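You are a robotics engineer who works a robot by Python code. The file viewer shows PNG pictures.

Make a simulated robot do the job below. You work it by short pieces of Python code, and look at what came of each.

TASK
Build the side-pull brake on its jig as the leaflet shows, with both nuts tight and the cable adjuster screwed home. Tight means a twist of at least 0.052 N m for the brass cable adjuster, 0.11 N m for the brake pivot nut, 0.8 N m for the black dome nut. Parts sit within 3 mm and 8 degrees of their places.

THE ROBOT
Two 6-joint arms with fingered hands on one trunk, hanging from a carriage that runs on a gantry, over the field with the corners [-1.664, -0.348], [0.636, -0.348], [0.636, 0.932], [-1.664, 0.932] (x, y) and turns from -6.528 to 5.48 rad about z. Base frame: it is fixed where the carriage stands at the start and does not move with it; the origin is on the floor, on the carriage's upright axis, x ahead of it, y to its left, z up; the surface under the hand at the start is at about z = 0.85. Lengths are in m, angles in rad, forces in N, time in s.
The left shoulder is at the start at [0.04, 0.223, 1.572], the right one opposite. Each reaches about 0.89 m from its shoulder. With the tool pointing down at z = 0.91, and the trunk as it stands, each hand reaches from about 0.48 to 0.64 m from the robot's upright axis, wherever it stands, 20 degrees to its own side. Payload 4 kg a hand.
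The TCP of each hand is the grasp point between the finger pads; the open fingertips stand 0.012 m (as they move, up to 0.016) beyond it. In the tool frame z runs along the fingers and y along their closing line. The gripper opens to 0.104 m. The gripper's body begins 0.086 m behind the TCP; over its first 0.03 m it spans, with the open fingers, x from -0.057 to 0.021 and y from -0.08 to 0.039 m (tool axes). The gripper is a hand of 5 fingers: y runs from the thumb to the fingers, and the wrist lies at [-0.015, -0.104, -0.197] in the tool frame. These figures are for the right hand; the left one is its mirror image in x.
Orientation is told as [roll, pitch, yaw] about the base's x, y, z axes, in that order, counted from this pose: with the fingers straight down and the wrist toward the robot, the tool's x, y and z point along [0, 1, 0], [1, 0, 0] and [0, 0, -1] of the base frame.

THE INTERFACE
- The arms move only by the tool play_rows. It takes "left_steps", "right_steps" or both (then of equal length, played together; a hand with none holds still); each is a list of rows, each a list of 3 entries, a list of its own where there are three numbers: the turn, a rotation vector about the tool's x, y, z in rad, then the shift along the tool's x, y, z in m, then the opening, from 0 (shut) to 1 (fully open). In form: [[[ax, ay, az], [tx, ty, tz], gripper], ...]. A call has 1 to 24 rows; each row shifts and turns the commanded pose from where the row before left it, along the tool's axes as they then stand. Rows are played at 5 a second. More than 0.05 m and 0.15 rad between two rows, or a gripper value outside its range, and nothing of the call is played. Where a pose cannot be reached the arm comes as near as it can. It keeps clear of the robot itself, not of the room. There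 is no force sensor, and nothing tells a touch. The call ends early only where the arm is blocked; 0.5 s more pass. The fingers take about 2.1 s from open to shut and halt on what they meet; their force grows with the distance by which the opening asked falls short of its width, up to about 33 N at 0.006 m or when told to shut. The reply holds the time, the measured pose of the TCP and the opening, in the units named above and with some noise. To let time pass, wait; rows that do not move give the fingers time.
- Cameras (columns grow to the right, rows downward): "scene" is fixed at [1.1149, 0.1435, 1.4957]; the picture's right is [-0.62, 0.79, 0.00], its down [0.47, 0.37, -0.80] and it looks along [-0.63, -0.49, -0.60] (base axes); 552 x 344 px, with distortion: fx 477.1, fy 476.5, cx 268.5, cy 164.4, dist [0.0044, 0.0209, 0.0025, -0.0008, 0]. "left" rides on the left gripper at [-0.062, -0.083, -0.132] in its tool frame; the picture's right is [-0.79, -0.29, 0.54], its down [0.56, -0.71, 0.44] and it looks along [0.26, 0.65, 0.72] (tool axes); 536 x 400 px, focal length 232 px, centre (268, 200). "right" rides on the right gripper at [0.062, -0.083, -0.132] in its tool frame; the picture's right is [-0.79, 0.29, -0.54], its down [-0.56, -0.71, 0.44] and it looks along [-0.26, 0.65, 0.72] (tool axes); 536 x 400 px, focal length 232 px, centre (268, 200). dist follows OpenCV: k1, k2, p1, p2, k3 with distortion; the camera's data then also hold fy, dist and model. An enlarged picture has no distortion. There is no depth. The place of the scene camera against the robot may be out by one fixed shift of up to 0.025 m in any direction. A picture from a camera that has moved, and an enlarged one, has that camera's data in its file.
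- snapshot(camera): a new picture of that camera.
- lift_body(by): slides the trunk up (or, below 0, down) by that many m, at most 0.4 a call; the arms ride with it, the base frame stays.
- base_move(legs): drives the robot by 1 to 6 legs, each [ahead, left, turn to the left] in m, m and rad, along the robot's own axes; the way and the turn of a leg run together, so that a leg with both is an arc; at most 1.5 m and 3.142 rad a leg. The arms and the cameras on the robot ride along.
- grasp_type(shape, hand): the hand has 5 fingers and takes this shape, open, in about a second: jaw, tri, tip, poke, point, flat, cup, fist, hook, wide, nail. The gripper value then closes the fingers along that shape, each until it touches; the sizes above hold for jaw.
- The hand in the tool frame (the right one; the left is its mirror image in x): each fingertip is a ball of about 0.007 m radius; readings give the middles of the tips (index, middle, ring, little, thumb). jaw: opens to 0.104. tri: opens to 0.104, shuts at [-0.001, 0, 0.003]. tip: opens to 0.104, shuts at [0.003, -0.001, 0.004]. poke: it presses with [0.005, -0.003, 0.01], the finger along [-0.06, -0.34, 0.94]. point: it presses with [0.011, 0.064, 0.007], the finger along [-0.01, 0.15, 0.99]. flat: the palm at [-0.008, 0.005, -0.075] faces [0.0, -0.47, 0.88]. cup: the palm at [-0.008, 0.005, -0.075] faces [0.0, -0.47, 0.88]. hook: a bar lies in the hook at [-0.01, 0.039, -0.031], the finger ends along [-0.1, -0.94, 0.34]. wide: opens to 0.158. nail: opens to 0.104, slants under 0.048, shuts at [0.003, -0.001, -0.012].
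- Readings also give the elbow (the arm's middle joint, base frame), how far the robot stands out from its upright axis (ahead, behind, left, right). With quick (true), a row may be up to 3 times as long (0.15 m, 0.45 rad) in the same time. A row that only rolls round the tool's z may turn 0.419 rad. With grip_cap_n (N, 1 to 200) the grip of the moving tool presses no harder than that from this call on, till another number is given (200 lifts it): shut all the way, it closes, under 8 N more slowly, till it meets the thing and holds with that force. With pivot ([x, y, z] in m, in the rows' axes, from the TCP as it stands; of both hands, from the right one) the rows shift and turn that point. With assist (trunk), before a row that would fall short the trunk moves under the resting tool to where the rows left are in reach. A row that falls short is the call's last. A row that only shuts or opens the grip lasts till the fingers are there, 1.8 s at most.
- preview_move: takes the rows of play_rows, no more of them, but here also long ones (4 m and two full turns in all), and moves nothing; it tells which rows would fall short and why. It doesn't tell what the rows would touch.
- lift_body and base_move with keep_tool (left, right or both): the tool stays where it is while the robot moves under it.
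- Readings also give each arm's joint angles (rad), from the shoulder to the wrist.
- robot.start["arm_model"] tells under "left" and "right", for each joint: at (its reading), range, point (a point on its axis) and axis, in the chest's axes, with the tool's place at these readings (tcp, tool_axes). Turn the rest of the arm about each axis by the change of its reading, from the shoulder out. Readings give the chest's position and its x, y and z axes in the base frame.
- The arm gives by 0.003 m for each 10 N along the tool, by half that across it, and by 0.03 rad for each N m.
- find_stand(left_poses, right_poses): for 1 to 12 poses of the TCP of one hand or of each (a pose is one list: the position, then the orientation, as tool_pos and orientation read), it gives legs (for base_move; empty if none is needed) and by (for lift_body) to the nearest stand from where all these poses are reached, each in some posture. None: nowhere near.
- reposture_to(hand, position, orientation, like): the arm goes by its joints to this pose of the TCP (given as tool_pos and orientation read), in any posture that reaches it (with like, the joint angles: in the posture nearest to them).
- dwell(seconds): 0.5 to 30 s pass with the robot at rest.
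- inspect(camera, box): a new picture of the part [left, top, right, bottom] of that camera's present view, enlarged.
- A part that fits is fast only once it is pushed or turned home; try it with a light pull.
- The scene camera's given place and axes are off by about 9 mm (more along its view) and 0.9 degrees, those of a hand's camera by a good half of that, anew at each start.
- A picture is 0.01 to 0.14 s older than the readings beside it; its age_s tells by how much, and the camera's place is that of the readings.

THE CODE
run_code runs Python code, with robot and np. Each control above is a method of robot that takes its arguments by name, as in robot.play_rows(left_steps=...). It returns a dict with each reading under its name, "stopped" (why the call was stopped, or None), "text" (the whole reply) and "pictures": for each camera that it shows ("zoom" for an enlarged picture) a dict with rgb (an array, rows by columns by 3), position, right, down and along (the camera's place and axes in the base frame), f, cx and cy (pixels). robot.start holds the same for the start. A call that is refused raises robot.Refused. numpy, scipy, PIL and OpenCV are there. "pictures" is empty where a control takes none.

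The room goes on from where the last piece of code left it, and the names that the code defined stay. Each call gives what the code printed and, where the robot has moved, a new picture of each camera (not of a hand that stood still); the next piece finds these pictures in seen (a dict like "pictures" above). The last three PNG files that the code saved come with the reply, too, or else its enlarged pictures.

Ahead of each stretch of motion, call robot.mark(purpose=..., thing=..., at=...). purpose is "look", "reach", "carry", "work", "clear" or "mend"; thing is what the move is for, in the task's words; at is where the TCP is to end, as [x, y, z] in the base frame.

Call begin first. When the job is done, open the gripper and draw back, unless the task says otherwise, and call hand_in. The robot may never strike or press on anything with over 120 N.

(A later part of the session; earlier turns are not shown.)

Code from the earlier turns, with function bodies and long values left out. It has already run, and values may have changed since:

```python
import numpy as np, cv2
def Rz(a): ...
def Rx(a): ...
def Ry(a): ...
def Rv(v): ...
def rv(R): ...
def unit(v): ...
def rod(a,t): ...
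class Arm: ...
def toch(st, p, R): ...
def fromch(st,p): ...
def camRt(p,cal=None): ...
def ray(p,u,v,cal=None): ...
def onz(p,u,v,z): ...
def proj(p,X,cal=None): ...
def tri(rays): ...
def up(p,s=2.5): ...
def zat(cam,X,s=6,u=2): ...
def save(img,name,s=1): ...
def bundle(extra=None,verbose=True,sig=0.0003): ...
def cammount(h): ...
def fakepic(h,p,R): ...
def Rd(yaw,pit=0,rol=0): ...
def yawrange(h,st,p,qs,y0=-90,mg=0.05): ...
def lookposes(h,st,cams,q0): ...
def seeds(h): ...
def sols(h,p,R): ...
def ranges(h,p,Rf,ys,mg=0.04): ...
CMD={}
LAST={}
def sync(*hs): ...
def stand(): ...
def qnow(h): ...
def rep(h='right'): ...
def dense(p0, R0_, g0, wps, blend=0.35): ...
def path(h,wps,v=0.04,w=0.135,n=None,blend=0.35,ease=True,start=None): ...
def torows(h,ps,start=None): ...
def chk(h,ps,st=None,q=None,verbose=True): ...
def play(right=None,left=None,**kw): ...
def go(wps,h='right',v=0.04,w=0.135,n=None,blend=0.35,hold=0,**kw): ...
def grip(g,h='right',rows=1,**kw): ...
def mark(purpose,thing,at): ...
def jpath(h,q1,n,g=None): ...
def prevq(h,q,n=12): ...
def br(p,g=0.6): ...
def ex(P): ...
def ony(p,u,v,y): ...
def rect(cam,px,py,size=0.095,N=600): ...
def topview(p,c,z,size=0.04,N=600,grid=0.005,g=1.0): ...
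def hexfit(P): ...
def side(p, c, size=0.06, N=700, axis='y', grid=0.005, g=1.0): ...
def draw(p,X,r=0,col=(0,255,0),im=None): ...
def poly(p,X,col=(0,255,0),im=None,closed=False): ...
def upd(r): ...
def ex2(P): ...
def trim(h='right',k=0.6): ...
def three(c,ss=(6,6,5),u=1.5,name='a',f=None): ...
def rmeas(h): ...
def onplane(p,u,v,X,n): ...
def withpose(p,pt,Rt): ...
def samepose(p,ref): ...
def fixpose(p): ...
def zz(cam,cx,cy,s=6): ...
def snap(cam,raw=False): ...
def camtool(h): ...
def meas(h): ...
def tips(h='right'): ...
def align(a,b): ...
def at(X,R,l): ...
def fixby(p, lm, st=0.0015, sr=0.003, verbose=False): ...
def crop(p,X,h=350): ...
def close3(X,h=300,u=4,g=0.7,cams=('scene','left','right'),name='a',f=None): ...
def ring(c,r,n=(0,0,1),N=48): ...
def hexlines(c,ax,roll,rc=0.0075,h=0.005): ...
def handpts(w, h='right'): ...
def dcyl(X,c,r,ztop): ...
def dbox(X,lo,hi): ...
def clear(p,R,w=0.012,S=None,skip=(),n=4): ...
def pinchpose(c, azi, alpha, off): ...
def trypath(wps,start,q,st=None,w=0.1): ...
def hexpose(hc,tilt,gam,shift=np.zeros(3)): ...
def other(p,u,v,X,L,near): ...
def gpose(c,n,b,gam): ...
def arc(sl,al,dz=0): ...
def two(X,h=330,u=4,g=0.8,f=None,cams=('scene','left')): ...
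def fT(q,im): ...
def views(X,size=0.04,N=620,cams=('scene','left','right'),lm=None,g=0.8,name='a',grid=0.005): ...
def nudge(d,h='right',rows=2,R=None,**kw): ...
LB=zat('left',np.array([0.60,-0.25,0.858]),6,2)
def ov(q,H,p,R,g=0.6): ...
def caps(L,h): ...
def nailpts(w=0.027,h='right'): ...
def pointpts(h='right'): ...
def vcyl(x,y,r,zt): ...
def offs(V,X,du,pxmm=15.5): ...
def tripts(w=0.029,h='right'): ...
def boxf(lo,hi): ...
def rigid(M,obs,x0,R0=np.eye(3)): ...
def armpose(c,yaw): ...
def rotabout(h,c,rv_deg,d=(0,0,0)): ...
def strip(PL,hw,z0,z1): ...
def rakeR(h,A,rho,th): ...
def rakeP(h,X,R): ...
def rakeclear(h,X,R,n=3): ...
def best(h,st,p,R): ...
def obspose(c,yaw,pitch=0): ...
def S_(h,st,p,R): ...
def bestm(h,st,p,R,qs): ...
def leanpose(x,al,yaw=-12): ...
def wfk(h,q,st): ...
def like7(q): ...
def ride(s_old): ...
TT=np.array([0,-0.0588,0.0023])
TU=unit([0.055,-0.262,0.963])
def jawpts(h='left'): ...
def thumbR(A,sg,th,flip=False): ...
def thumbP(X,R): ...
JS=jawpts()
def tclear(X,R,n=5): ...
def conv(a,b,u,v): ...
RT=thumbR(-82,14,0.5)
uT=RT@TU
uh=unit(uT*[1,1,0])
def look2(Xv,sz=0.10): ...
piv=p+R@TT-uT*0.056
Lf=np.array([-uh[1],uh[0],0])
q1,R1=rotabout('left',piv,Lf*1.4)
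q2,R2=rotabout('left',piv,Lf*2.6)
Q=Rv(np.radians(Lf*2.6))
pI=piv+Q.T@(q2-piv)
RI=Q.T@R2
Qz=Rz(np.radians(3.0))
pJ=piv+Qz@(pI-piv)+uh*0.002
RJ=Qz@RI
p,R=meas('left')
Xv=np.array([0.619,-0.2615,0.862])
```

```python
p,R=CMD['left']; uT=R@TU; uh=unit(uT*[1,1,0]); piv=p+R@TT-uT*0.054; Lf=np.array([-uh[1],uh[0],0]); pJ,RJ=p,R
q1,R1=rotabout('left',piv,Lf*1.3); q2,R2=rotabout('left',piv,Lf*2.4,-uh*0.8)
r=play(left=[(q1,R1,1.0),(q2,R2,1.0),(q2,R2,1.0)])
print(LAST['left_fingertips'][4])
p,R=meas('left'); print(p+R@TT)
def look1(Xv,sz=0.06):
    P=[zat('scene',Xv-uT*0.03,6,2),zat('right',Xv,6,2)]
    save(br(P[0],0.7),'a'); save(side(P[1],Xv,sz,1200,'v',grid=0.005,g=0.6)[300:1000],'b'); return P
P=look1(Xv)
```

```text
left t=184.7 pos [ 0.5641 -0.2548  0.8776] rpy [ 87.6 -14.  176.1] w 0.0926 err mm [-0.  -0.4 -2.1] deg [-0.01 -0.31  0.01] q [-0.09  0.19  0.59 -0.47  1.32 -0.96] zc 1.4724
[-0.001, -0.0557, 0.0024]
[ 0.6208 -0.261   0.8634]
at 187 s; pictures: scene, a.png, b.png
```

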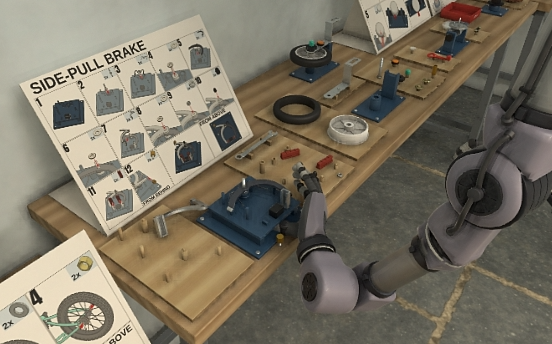

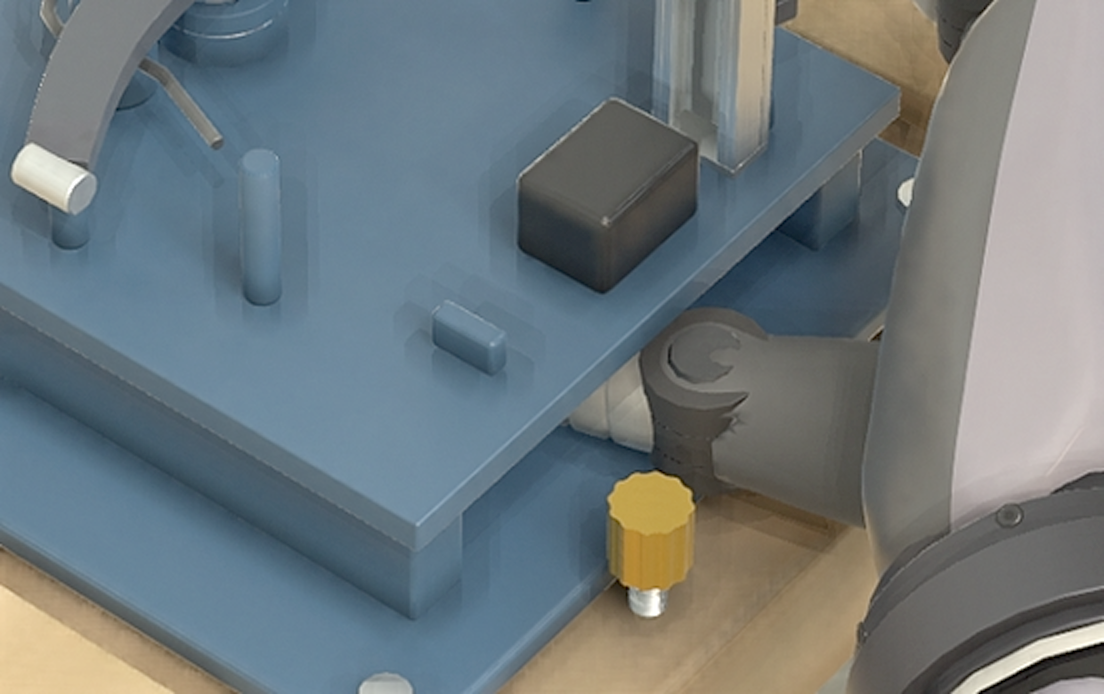

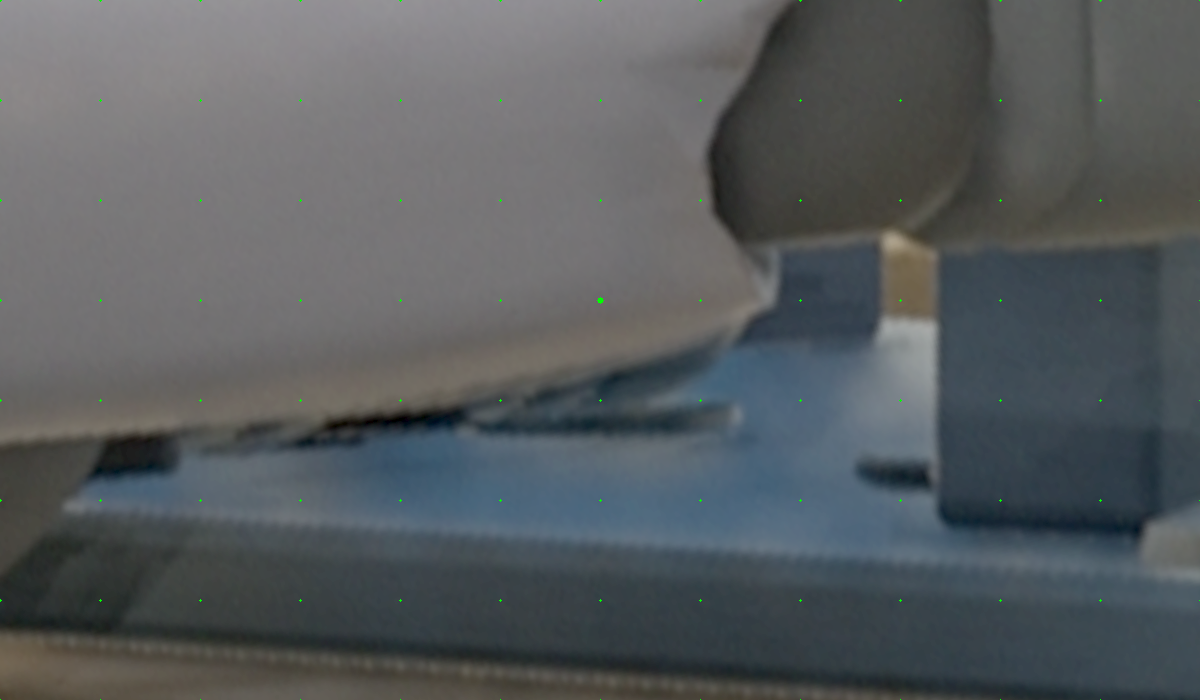

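```python
mark('work','washer under the jig plate',thumbP([0.573,-0.2045,0.865],RT))
p,R=CMD['left']
r=play(left=[(p-uh*a+[0,0,-0.0003],R,1.0) for a in (0.002,0.0045,0.007,0.010)])
print(LAST['left_fingertips'][4])
p,R=meas('left'); print(p+R@TT)
P=look1(Xv)
```

```text
left t=189.1 pos [ 0.5623 -0.244   0.8774] rpy [ 87.7 -14.  176. ] w 0.0946 err mm [ 0.   0.6 -2. ] deg [-0.11 -0.25 -0.  ] q [-0.11  0.18  0.62 -0.47  1.32 -0.96] zc 1.4724
[-0.0005, -0.0562, 0.0018]
[ 0.619  -0.2506  0.8633]
at 192 s; pictures: scene, left, a.png, b.png
```

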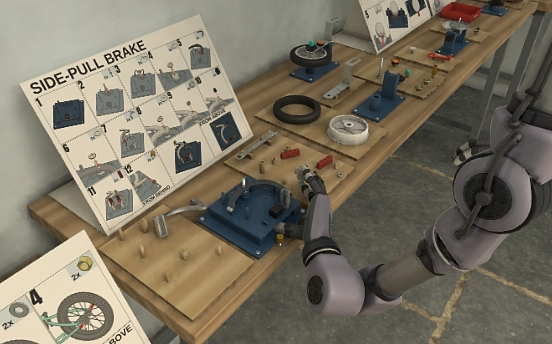

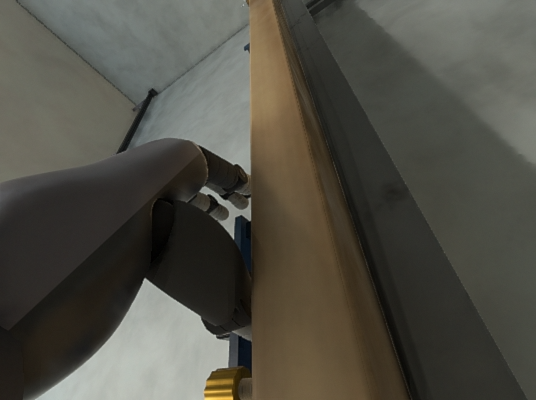

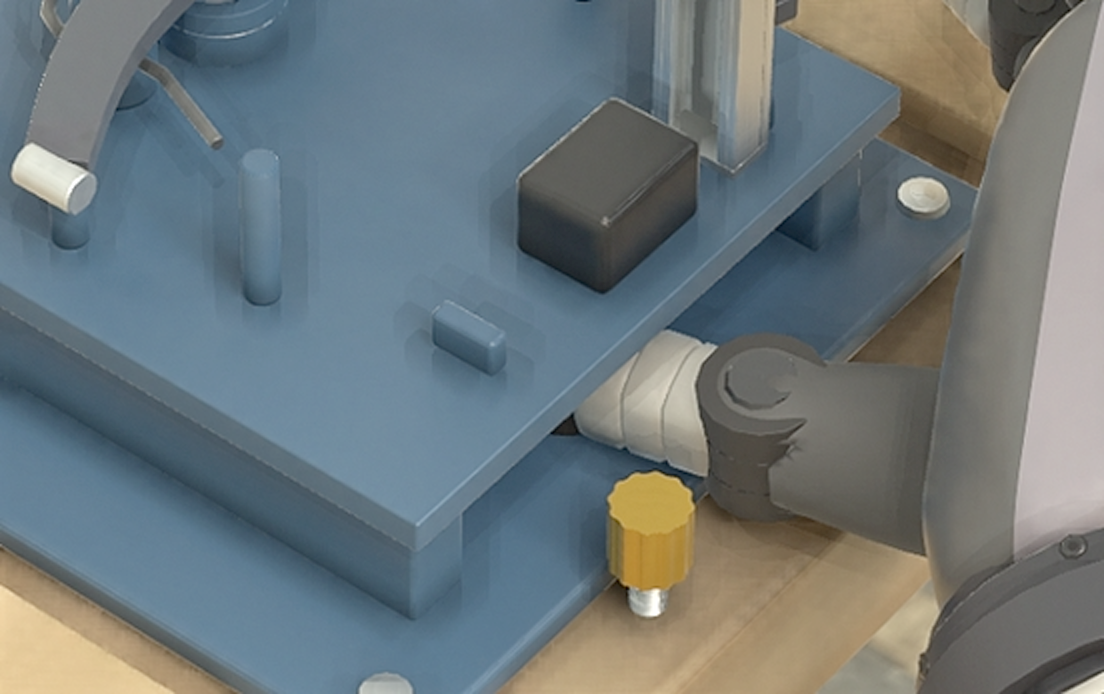

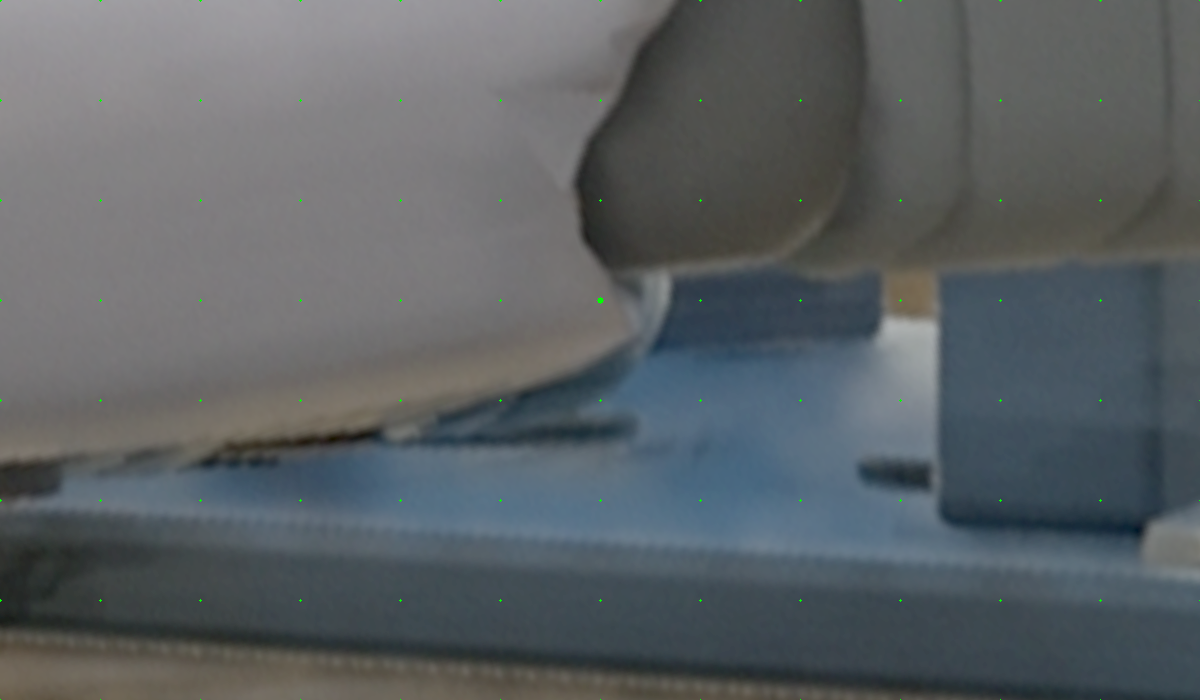

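```python
p,R=CMD['left']; T0=p+R@TT
def tp(d,dp): 
    Rn=Rv(np.radians(Lf*dp))@R; return (T0+np.array(d)*0.001-Rn@TT,Rn,1.0)
wps=[tp([-2,12,0],0.8),tp([-5,28,0],3),tp([-13,36,0],5)]
ps=path('left',wps,v=0.007,w=0.05); print(len(ps)); chk('left',ps); print([clear(a,b,S=JS,n=2,skip=('base',)) for a,b,g in ps][::2])
r=play(left=ps)
print(LAST['left_fingertips'][4])
p,R_=meas('left'); print(p+R_@TT); Xv=np.array([0.6035,-0.2155,0.862])
P=[zat('scene',Xv,6,2),zat('right',Xv,6,2)]
save(br(P[0],0.7),'a'); save(side(P[1],Xv,0.06,1200,'v',grid=0.005,g=0.6)[300:1000],'b')
```

```text
7
left rows 7 maxerr 0.0000 margin 0.34 maxdq 0.05 min|q6| 1.17 qend [-0.28  0.16  0.87 -0.48  1.17 -0.88]
[[(1.2, 'plate', 8), (3.7, 'peg1', 20)], [(1.7, 'plate', 5), (4.8, 'peg1', 19)], [(3.4, 'plate', 2), (6.9, 'table', 0)], [(4.0, 'plate', 1), (6.9, 'table', 0)]]
left t=195.5 pos [ 0.5494 -0.2105  0.8793] rpy [ 82.7 -15.6 177.3] w 0.0933 err mm [-0.1 -0.6 -1.6] deg [-0.14  0.06  0.03] q [-0.28  0.17  0.87 -0.48  1.18 -0.88] zc 1.4724
[-0.0008, -0.0553, 0.0016]
[ 0.6058 -0.2155  0.8632]
at 198 s; pictures: scene, left, a.png, b.png
```

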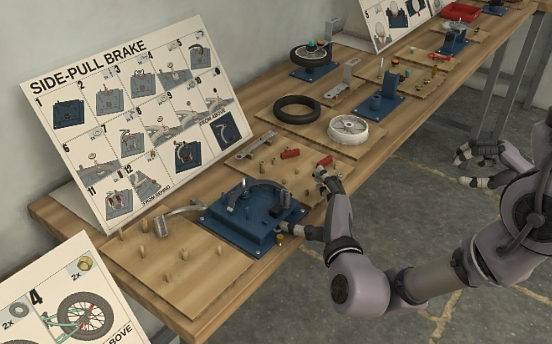

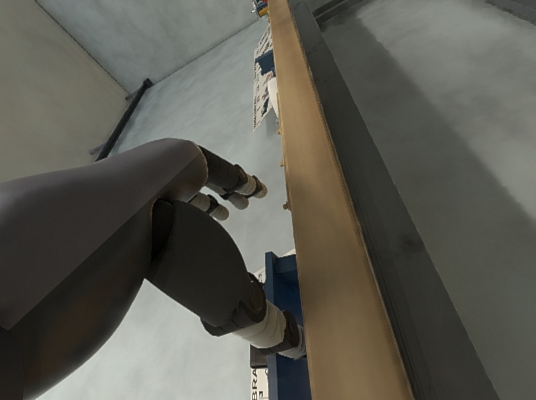

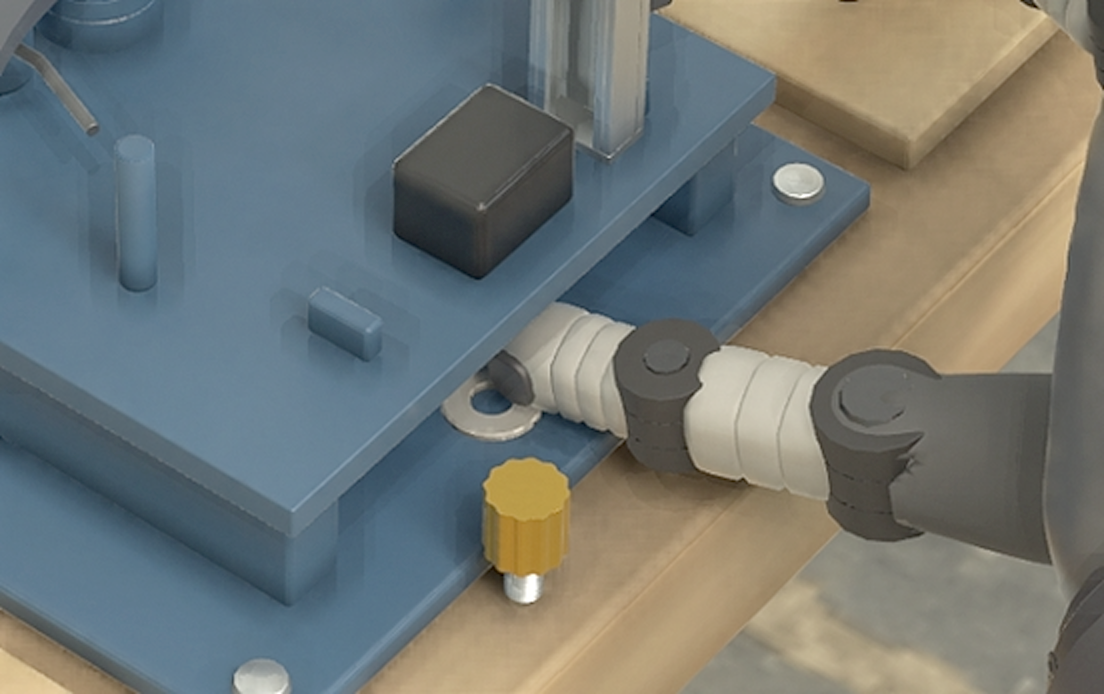

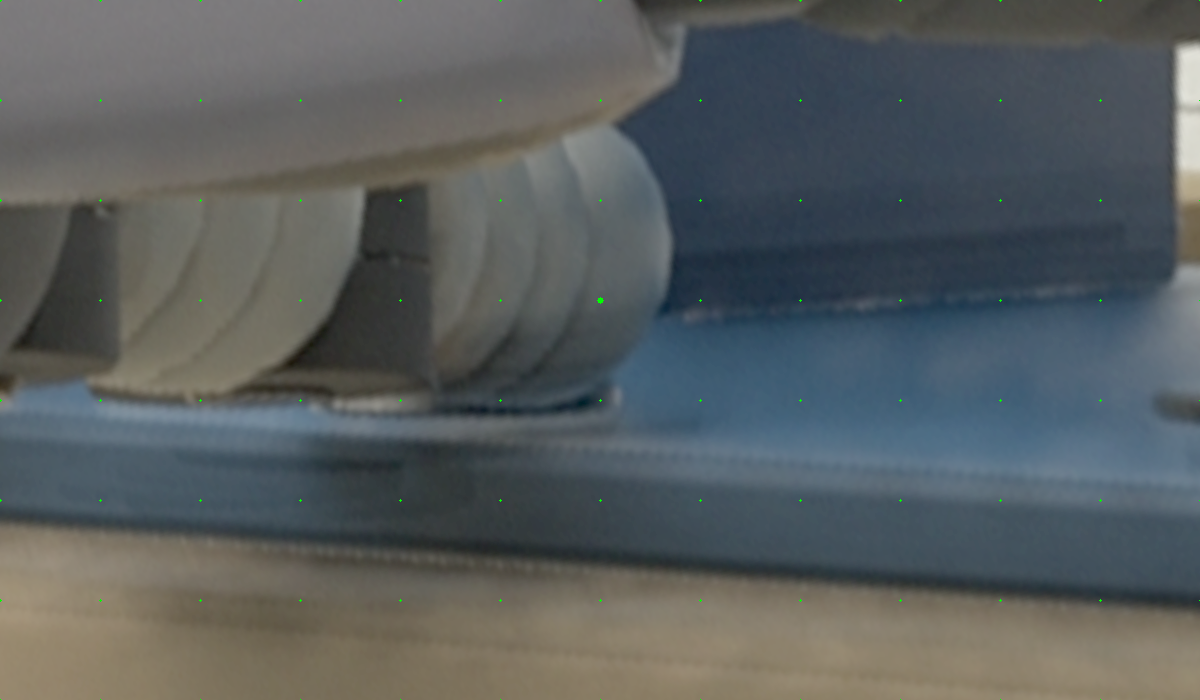

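```python
wc=onz(P[0],491,402,0.8578); print('washer',wc)
sv=P[1]; 
def sideray(q,c,size,N,u,v):
    o=camRt(q)[1]; a=unit((o-c)*[1,1,0]); rt=np.array([-a[1],a[0],0]); X=c+rt*(u/N-.5)*size+np.array([0,0,1.])*(.5-v/N)*size; return (o,unit(X-o))
print('washer tri',tri([ray(P[0],491,402),sideray(sv,Xv,0.06,1200,465,388+300)]))
tb,e=tri([ray(P[0],545,352),sideray(sv,Xv,0.06,1200,515,255+300)]); print('ball',tb,e)
p,R=CMD['left']; print('cmd TT',p+R@TT,'flexed',p+R@np.array([0,-0.0553,0.002]))
print('base edge',onz(P[0],868,182,0.8565),onz(P[0],600,438,0.8565),onz(P[0],604,462,0.850), 'plate', onz(P[0],775,75,0.8827),onz(P[0],291,513,0.8827))
```

```text
washer [ 0.6154 -0.2182  0.8578]
washer tri (array([ 0.6149, -0.2186,  0.857 ]), array([0.0001, 0.0001]))
ball [ 0.6074 -0.2139  0.8644] [0.0004 0.0004]
cmd TT [ 0.6059 -0.2148  0.8649] flexed [ 0.6025 -0.2144  0.8659]
base edge [ 0.5367 -0.2019  0.8565] [ 0.61   -0.2012  0.8565] [ 0.6085 -0.2014  0.85  ] plate [ 0.5498 -0.2124  0.8827] [ 0.6716 -0.212   0.8827]
at 198 s; pictures: none, as the robot has not moved
```

```python
p,R=CMD['left']; R3=Rv(np.radians(Lf*7))@R
def tq(X,Rn=None): Rn=R3 if Rn is None else Rn; return (np.array(X)-Rn@TT,Rn,1.0)
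Rm=Rv(np.radians(Lf*3))@R
ps=[tq([0.6062,-0.2148,0.8685],Rm),tq([0.6105,-0.2182,0.8685]),tq([0.6115,-0.2190,0.8680]),tq([0.6120,-0.2190,0.8662]),tq([0.6125,-0.2190,0.8652]),tq([0.6125,-0.2190,0.8652])]
ps+=[tq([0.6125-0.015*t,-0.2190+0.005*t,0.8652]) for t in (0.15,0.4,0.7,1)]
chk('left',ps); print([clear(a,b,S=JS,n=1,skip=('base','table'))[0] for a,b,g in ps])
r=play(left=ps); print(LAST['left_fingertips'][4])
Xv=np.array([0.598,-0.2135,0.862])
P=[zat('scene',Xv,6,2),zat('right',Xv,6,2)]
save(br(P[0],0.7),'a'); save(side(P[1],Xv,0.06,1200,'v',grid=0.005,g=0.6)[300:1000],'b')
```

```text
left rows 10 maxerr 0.0000 margin 0.34 maxdq 0.10 min|q6| 1.02 qend [-0.34  0.17  1.02 -0.52  1.02 -0.72]
[(0.2, 'plate', 1), (-0.8, 'plate', 2), (-0.8, 'plate', 2), (0.9, 'plate', 2), (1.8, 'plate', 2), (1.8, 'plate', 2), (2.1, 'plate', 2), (2.6, 'plate', 2), (2.9, 'plate', 1), (3.2, 'plate', 1)]
left t=202.3 pos [ 0.5415 -0.2121  0.8794] rpy [ 75.2 -16.8 179.5] w 0.093 err mm [ 0.  -1.  -3.6] deg [ 0.26 -0.22  0.04] q [-0.34  0.17  1.01 -0.52  1.01 -0.72] zc 1.4724
[-0.0002, -0.0571, 0.0003]
at 204 s; pictures: scene, left, a.png, b.png
```

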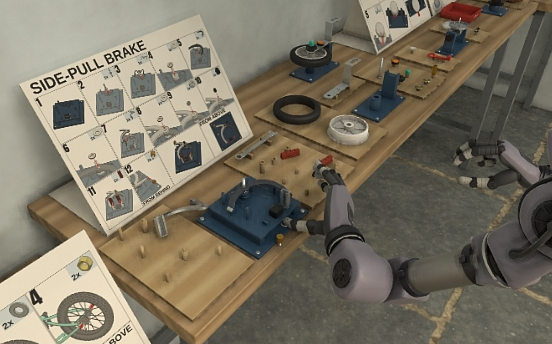

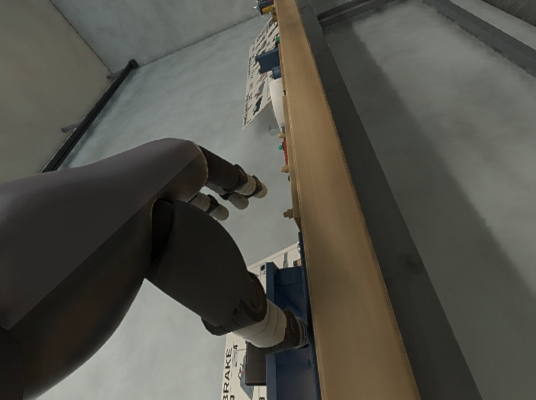

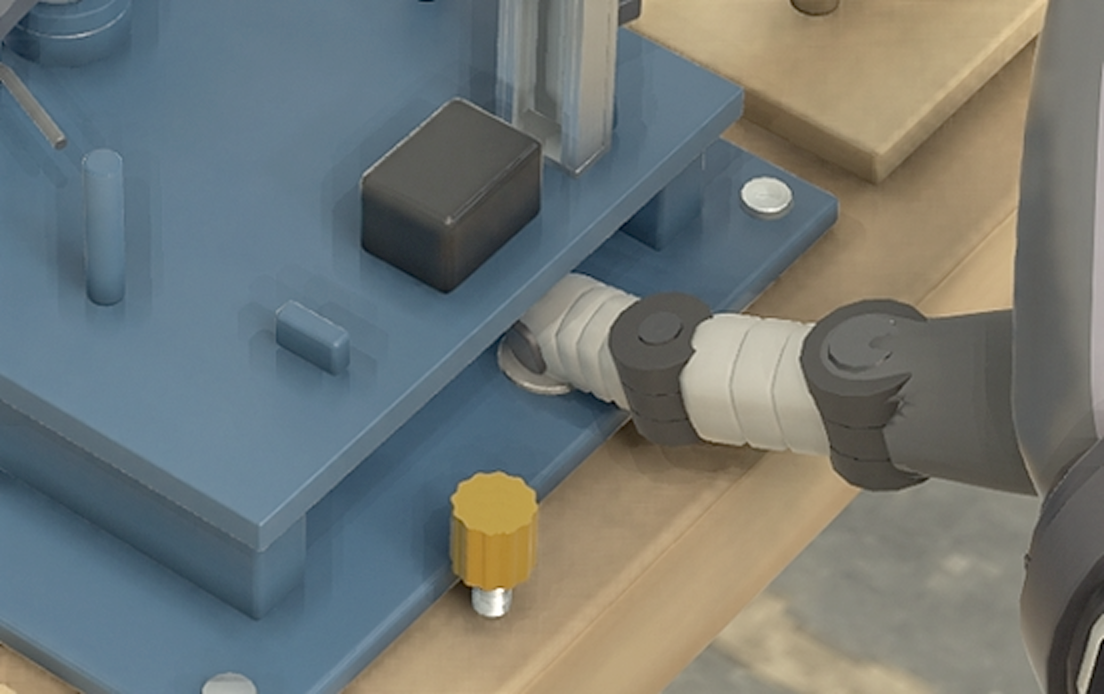

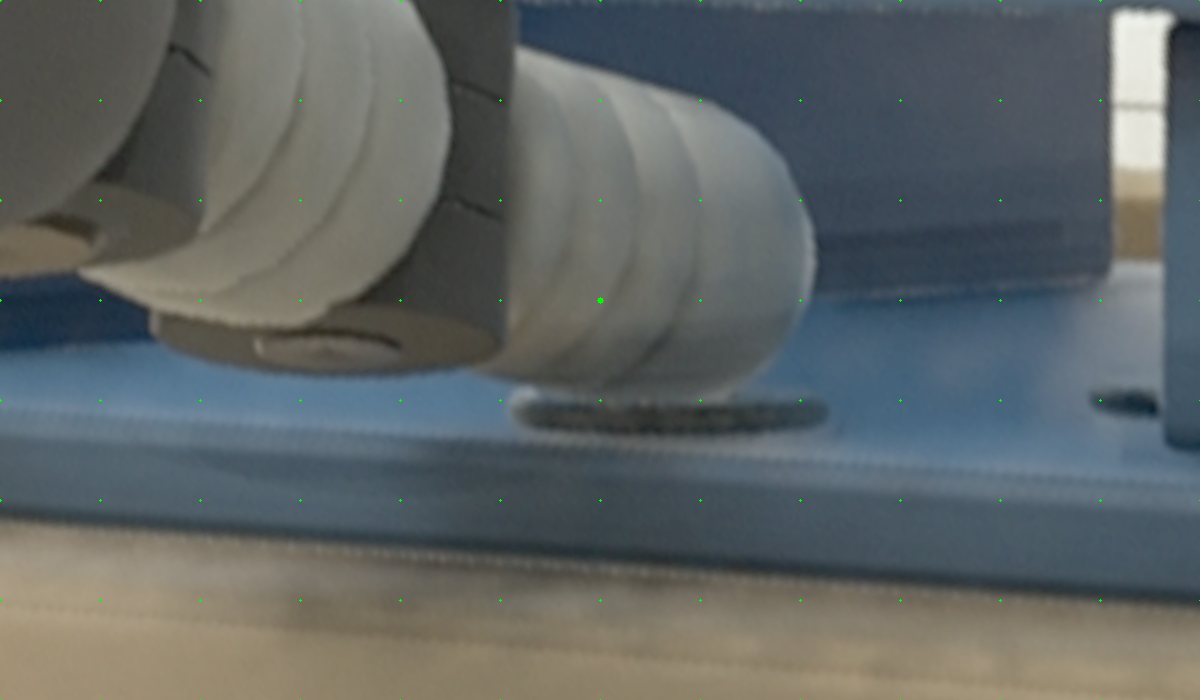

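```python
wc,e=tri([ray(P[0],548,357),sideray(P[1],Xv,0.06,1200,669,398+300)]); print(wc,e)
d=np.array([0.574,-0.2060,wc[2]])-wc
p,R=CMD['left']
ps=[(p+d*[a,b,0],R,1.0) for a,b in ((0.1,0.15),(0.3,0.45),(0.55,0.75),(0.8,0.93),(1,1))]
print([clear(a,b,S=JS,n=1,skip=('base','table'))[0] for a,b,g in ps])
r=play(left=ps); print(LAST['left_fingertips'][4])
Xv=np.array([0.574,-0.206,0.862])
P=[zat('scene',Xv,6,2),zat('right',Xv,6,2)]
save(br(P[0],0.7),'a'); save(side(P[1],Xv,0.06,1200,'v',grid=0.005,g=0.6)[300:1000],'b')
```

```text
[ 0.5956 -0.2159  0.857 ] [0.0001 0.0001]
[(3.7, 'plate', 1), (4.5, 'plate', 0), (5.4, 'plate', 0), (6.2, 'plate', 0), (6.6, 'plate', 0)]
left t=207.9 pos [ 0.5174 -0.2006  0.8818] rpy [ 75.1 -17.  179.4] w 0.096 err mm [-2.5  0.7 -1.2] deg [ 0.33 -0.04 -0.03] q [-0.36  0.12  1.06 -0.55  0.98 -0.73] zc 1.4724
[-0.0023, -0.0547, 0.0031]
at 209 s; pictures: scene, left, a.png, b.png
```

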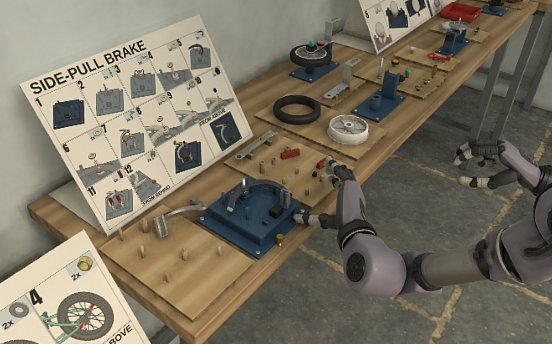

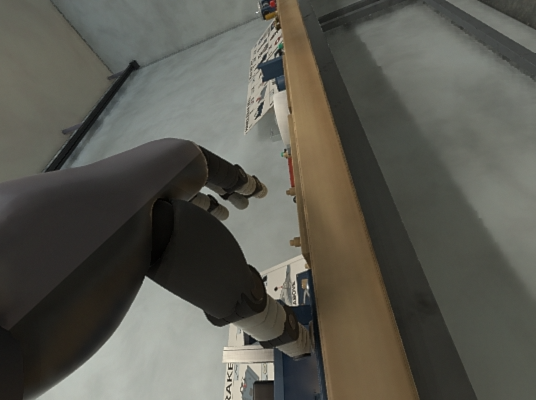

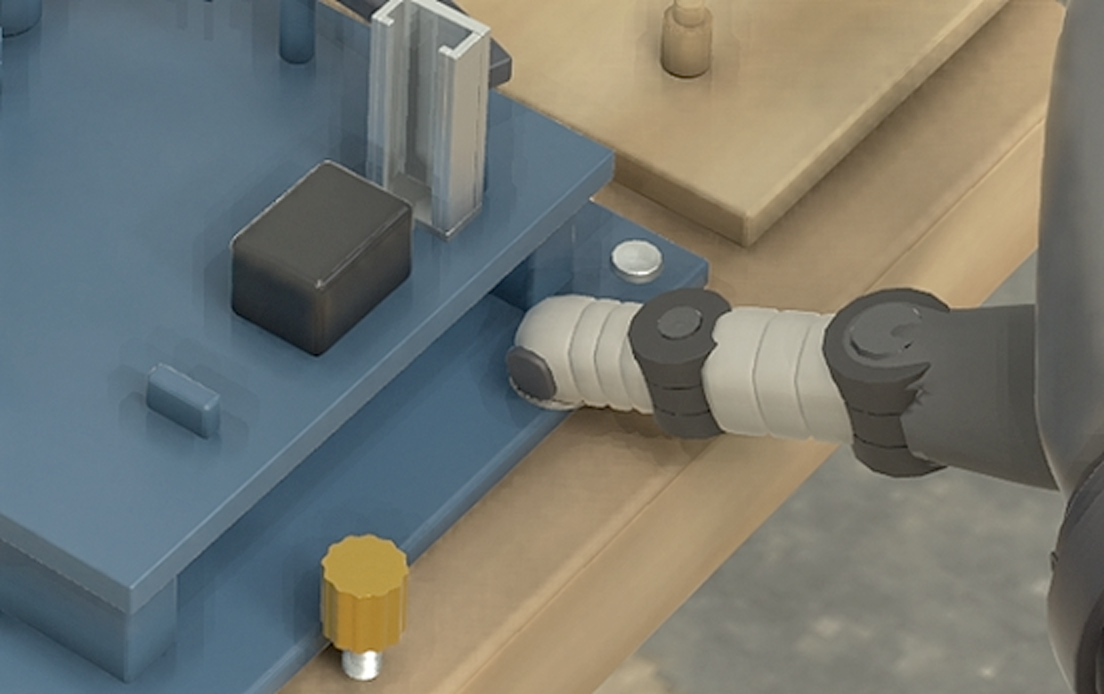

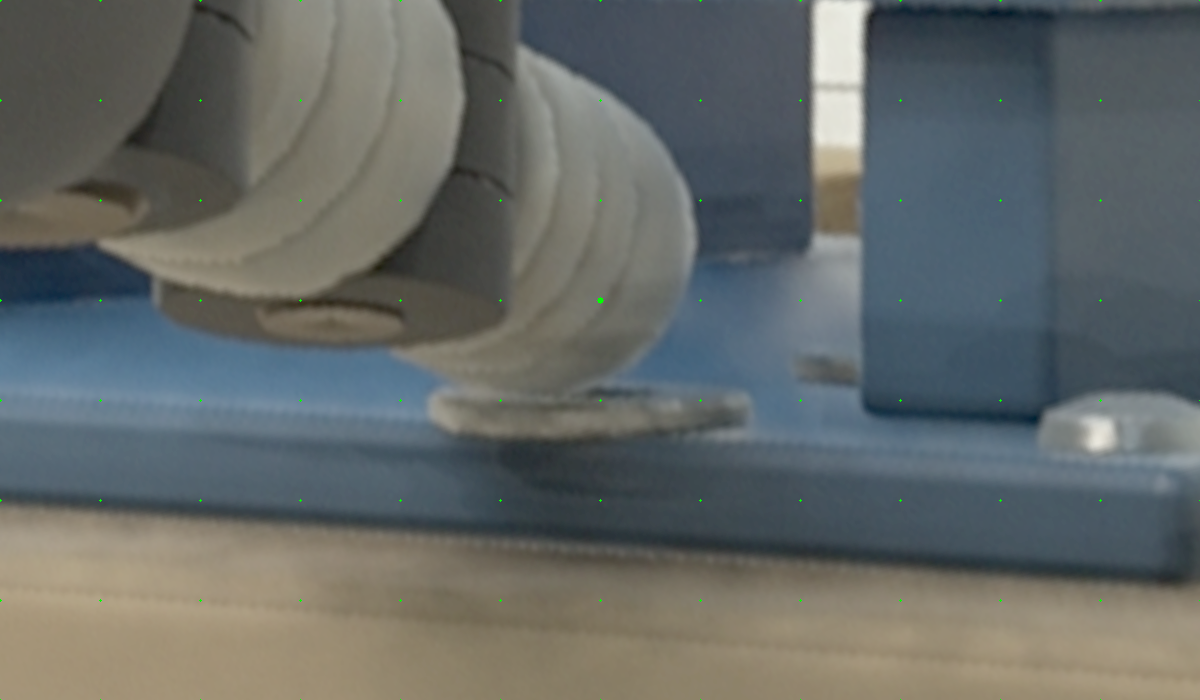

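```python
p,R=CMD['left']; T0=p+R@TT; print(T0)
RB=thumbR(-110,14,1.5); uB=RB@TU; uhB=unit(uB*[1,1,0])
WBv=np.array([0.5795,-0.2405,0.8575]); OFT=np.array([0.003,0.0005,-0.0012])
Xb=np.r_[WBv[:2],0.8678]-OFT
Rmid=thumbR(-92,14,10)
wps=[(T0+[0.001,0.001,0.006]-R@TT,R,1.0),(np.array([0.586,-0.202,0.872])-Rmid@TT,Rmid,1.0),(Xb-uB*0.036+[0,0,0.001]-RB@TT,RB,1.0),(Xb-uB*0.026-RB@TT,RB,1.0)]
ps=path('left',wps,v=0.01,w=0.09); print(len(ps)); chk('left',ps); print([clear(a+OFT,b,S=JS,n=1)[0] for a,b,g in ps]); print(tclear(Xb+OFT,RB))
```

```text
[ 0.5759 -0.2041  0.8652]
10
left rows 10 maxerr 0.0000 margin 0.11 maxdq 0.22 min|q6| 0.98 qend [ 0.1   0.3   0.14 -0.97  1.83 -1.  ]
[(3.6, 'base', 0), (4.2, 'plate', 0), (4.3, 'plate', 0), (4.2, 'plate', 0), (3.5, 'plate', 0), (2.7, 'plate', 0), (2.0, 'plate', 0), (1.4, 'plate', 0), (0.7, 'plate', 0), (0.8, 'plate', 1)]
[(-0.4, 'plate', 7), (2.5, 'base', 5), (3.1, 'block', 5), (3.2, 'holderR', 5), (5.5, 'rails', 0)]
at 209 s; pictures: none, as the robot has not moved
```

```python
for A in (-84,-88,-92,-96):
    RB=thumbR(A,14,2); print(A,[(round(float(m),2),q.round(2).tolist()) for m,q in best('left',stand(),thumbP(Xb,RB),RB)][:1])
RB=thumbR(-88,14,2); uB=RB@TU; uhB=unit(uB*[1,1,0])
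Rmid=thumbR(-83,14,9)
wps=[(T0+[0.0,0.0,0.005]-R@TT,R,1.0),(Xb-uB*0.031+[0,0,0.002]-Rmid@TT,Rmid,1.0),(Xb-uB*0.020-RB@TT,RB,1.0)]
ps=path('left',wps,v=0.01,w=0.07); print(len(ps)); chk('left',ps); print([clear(a+OFT,b,S=JS,n=1)[0] for a,b,g in ps]); print(tclear(Xb+OFT,RB))
mark('reach','second washer under the jig plate',thumbP(Xb,RB))
r=play(left=ps+ps[-1:])
Xv=np.array([0.579,-0.22,0.862])
P=[zat('scene',Xv,6,2),zat('right',Xv,6,2)]
save(br(P[0],0.7),'a'); save(side(P[1],Xv,0.06,1200,'v',grid=0.005,g=0.6)[200:1000],'b')
```

```text
-84 [(0.32, [-0.15, 0.14, 0.69, -0.56, 1.31, -0.95])]
-88 [(0.35, [-0.13, 0.17, 0.64, -0.61, 1.38, -0.93])]
-92 [(0.37, [-0.1, 0.19, 0.58, -0.67, 1.45, -0.91])]
-96 [(0.39, [-0.06, 0.22, 0.51, -0.73, 1.52, -0.9])]
6
left rows 6 maxerr 0.0000 margin 0.30 maxdq 0.11 min|q6| 0.98 qend [-0.19  0.17  0.7  -0.61  1.37 -0.93]
[(3.8, 'base', 0), (1.1, 'plate', 0), (-0.8, 'plate', 0), (-0.4, 'plate', 1), (0.3, 'plate', 1), (0.6, 'plate', 2)]
[(-0.5, 'plate', 6), (2.3, 'holderR', 5), (2.8, 'base', 1), (4.2, 'stopR', 5), (4.7, 'rails', 6)]
left t=210.3 pos [ 0.5188 -0.2057  0.8827] rpy [ 88.4 -14.2 166.8] w 0.1024 err mm [-2.   0.1 -1.3] deg [ 0.16  0.14 -0.08] q [-0.18  0.17  0.7  -0.61  1.37 -0.93] zc 1.4724
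at 210 s; pictures: scene, left, a.png, b.png
```

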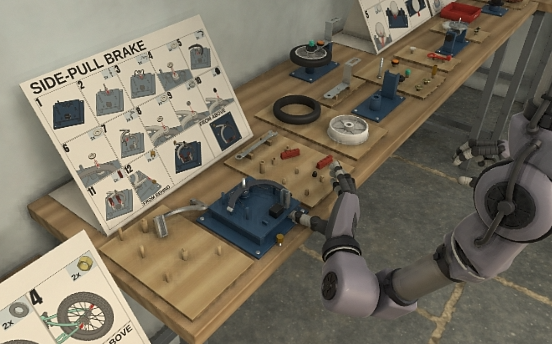

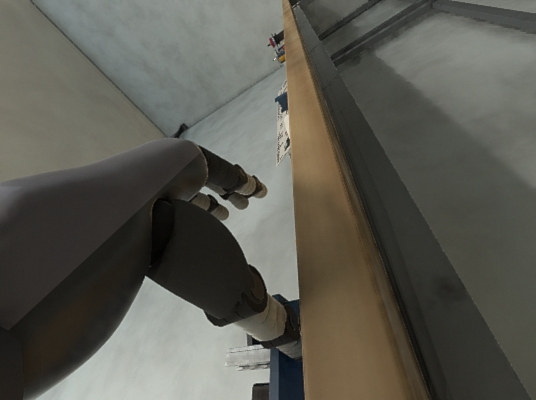

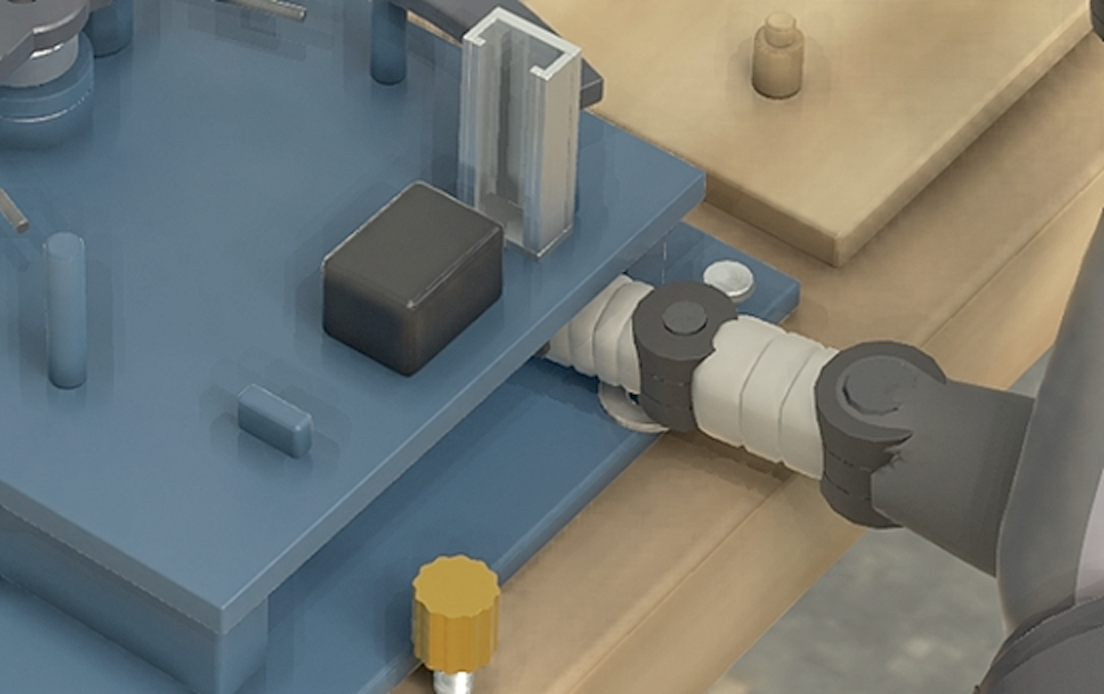

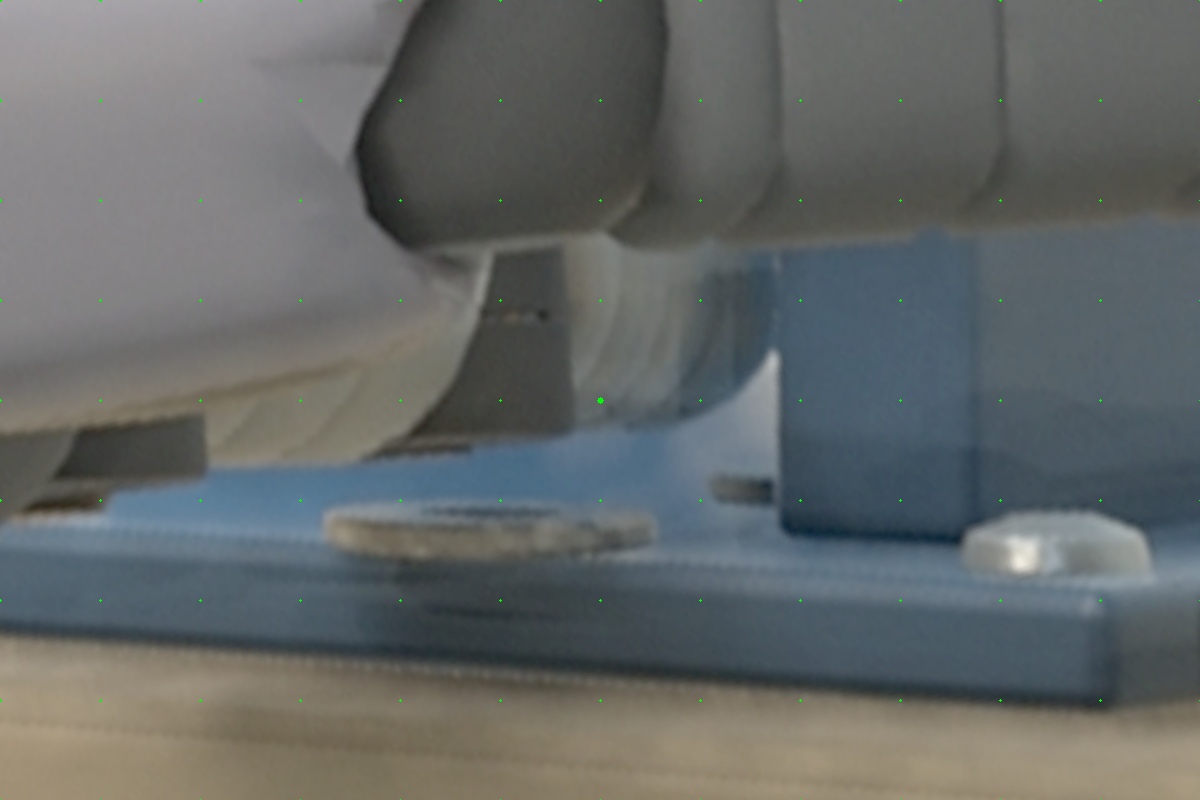

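```python
print('C',tri([ray(P[0],648,396),sideray(P[1],Xv,0.06,1200,490,513+200)]))
print('B',tri([ray(LB,806,367),sideray(P[1],Xv,0.06,1200,708+155,482+200)]))
ip,e=tri([ray(P[0],677,352),sideray(P[1],Xv,0.06,1200,405,285+200)]); print('IP',ip,e)
p,R=CMD['left']; print('cmd IP',p+R@np.array([-0.0006,-0.0544,-0.0186]),'cmd TT',p+R@TT)
o,d=sideray(P[1],Xv,0.06,1200,622,272+200); print('ball at y',[ (y,(o+d*(y-o[1])/d[1]).round(4)) for y in (-0.219,-0.221)])
```

```text
C (array([ 0.5743, -0.2047,  0.8573]), array([0.0002, 0.0002]))
B (array([ 0.5789, -0.2426,  0.857 ]), array([0.0004, 0.0004]))
IP [ 0.5747 -0.1994  0.8691] [0.0006 0.0006]
cmd IP [ 0.5764 -0.1997  0.8707] cmd TT [ 0.5758 -0.221   0.8697]
ball at y [(-0.219, array([ 0.5769, -0.219 ,  0.8685])), (-0.221, array([ 0.5784, -0.221 ,  0.8684]))]
at 210 s; pictures: none, as the robot has not moved
```

```python
p,R=CMD['left']; uT=R@TU; uh=unit(uT*[1,1,0]); Lf=np.array([-uh[1],uh[0],0])
d=np.array([0.0042,-0.0228,-0.0019])
ps=[(p+d*[a,b,c],R,1.0) for a,b,c in ((0.4,0.1,0.8),(0.8,0.35,1),(1,0.7,1),(1,1,1),(1,1,1))]
piv=p+d+R@TT-uT*0.030
for a in (2.5,5,5):
    Q=Rv(np.radians(Lf*a)); ps.append((piv+Q@(p+d-piv),Q@R,1.0))
r=play(left=ps); print(LAST['left_fingertips'][4])
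mark('work','second washer under the jig plate',thumbP([0.61,-0.208,0.865],R))
p,R=CMD['left']
r=play(left=[(p+np.array([0.008,0.010,0])*t,R,1.0) for t in (0.2,0.45,0.75,1)]); print(LAST['left_fingertips'][4])
Xv=np.array([0.587,-0.23,0.862])
P=[zat('scene',Xv,6,2),zat('right',Xv,6,2)]
save(br(P[0],0.7),'a'); save(side(P[1],Xv,0.06,1200,'v',grid=0.005,g=0.6)[200:1000],'b')
```

```text
left t=212.0 pos [ 0.5243 -0.2297  0.8788] rpy [ 83.4 -15.2 168. ] w 0.1021 err mm [-0.8 -0.  -2.1] deg [ 0.02 -0.13 -0.1 ] q [-0.16  0.19  0.72 -0.63  1.29 -0.82] zc 1.4724
[0.0007, -0.0592, 0.0019]
left t=213.4 pos [ 0.5332 -0.2202  0.8786] rpy [ 83.5 -15.2 167.9] w 0.0989 err mm [ 0.2 -0.5 -2.3] deg [ 0.01 -0.08 -0.18] q [-0.18  0.2   0.73 -0.62  1.31 -0.82] zc 1.4724
[-0.0001, -0.0595, 0.0001]
at 213 s; pictures: scene, left, a.png, b.png
```

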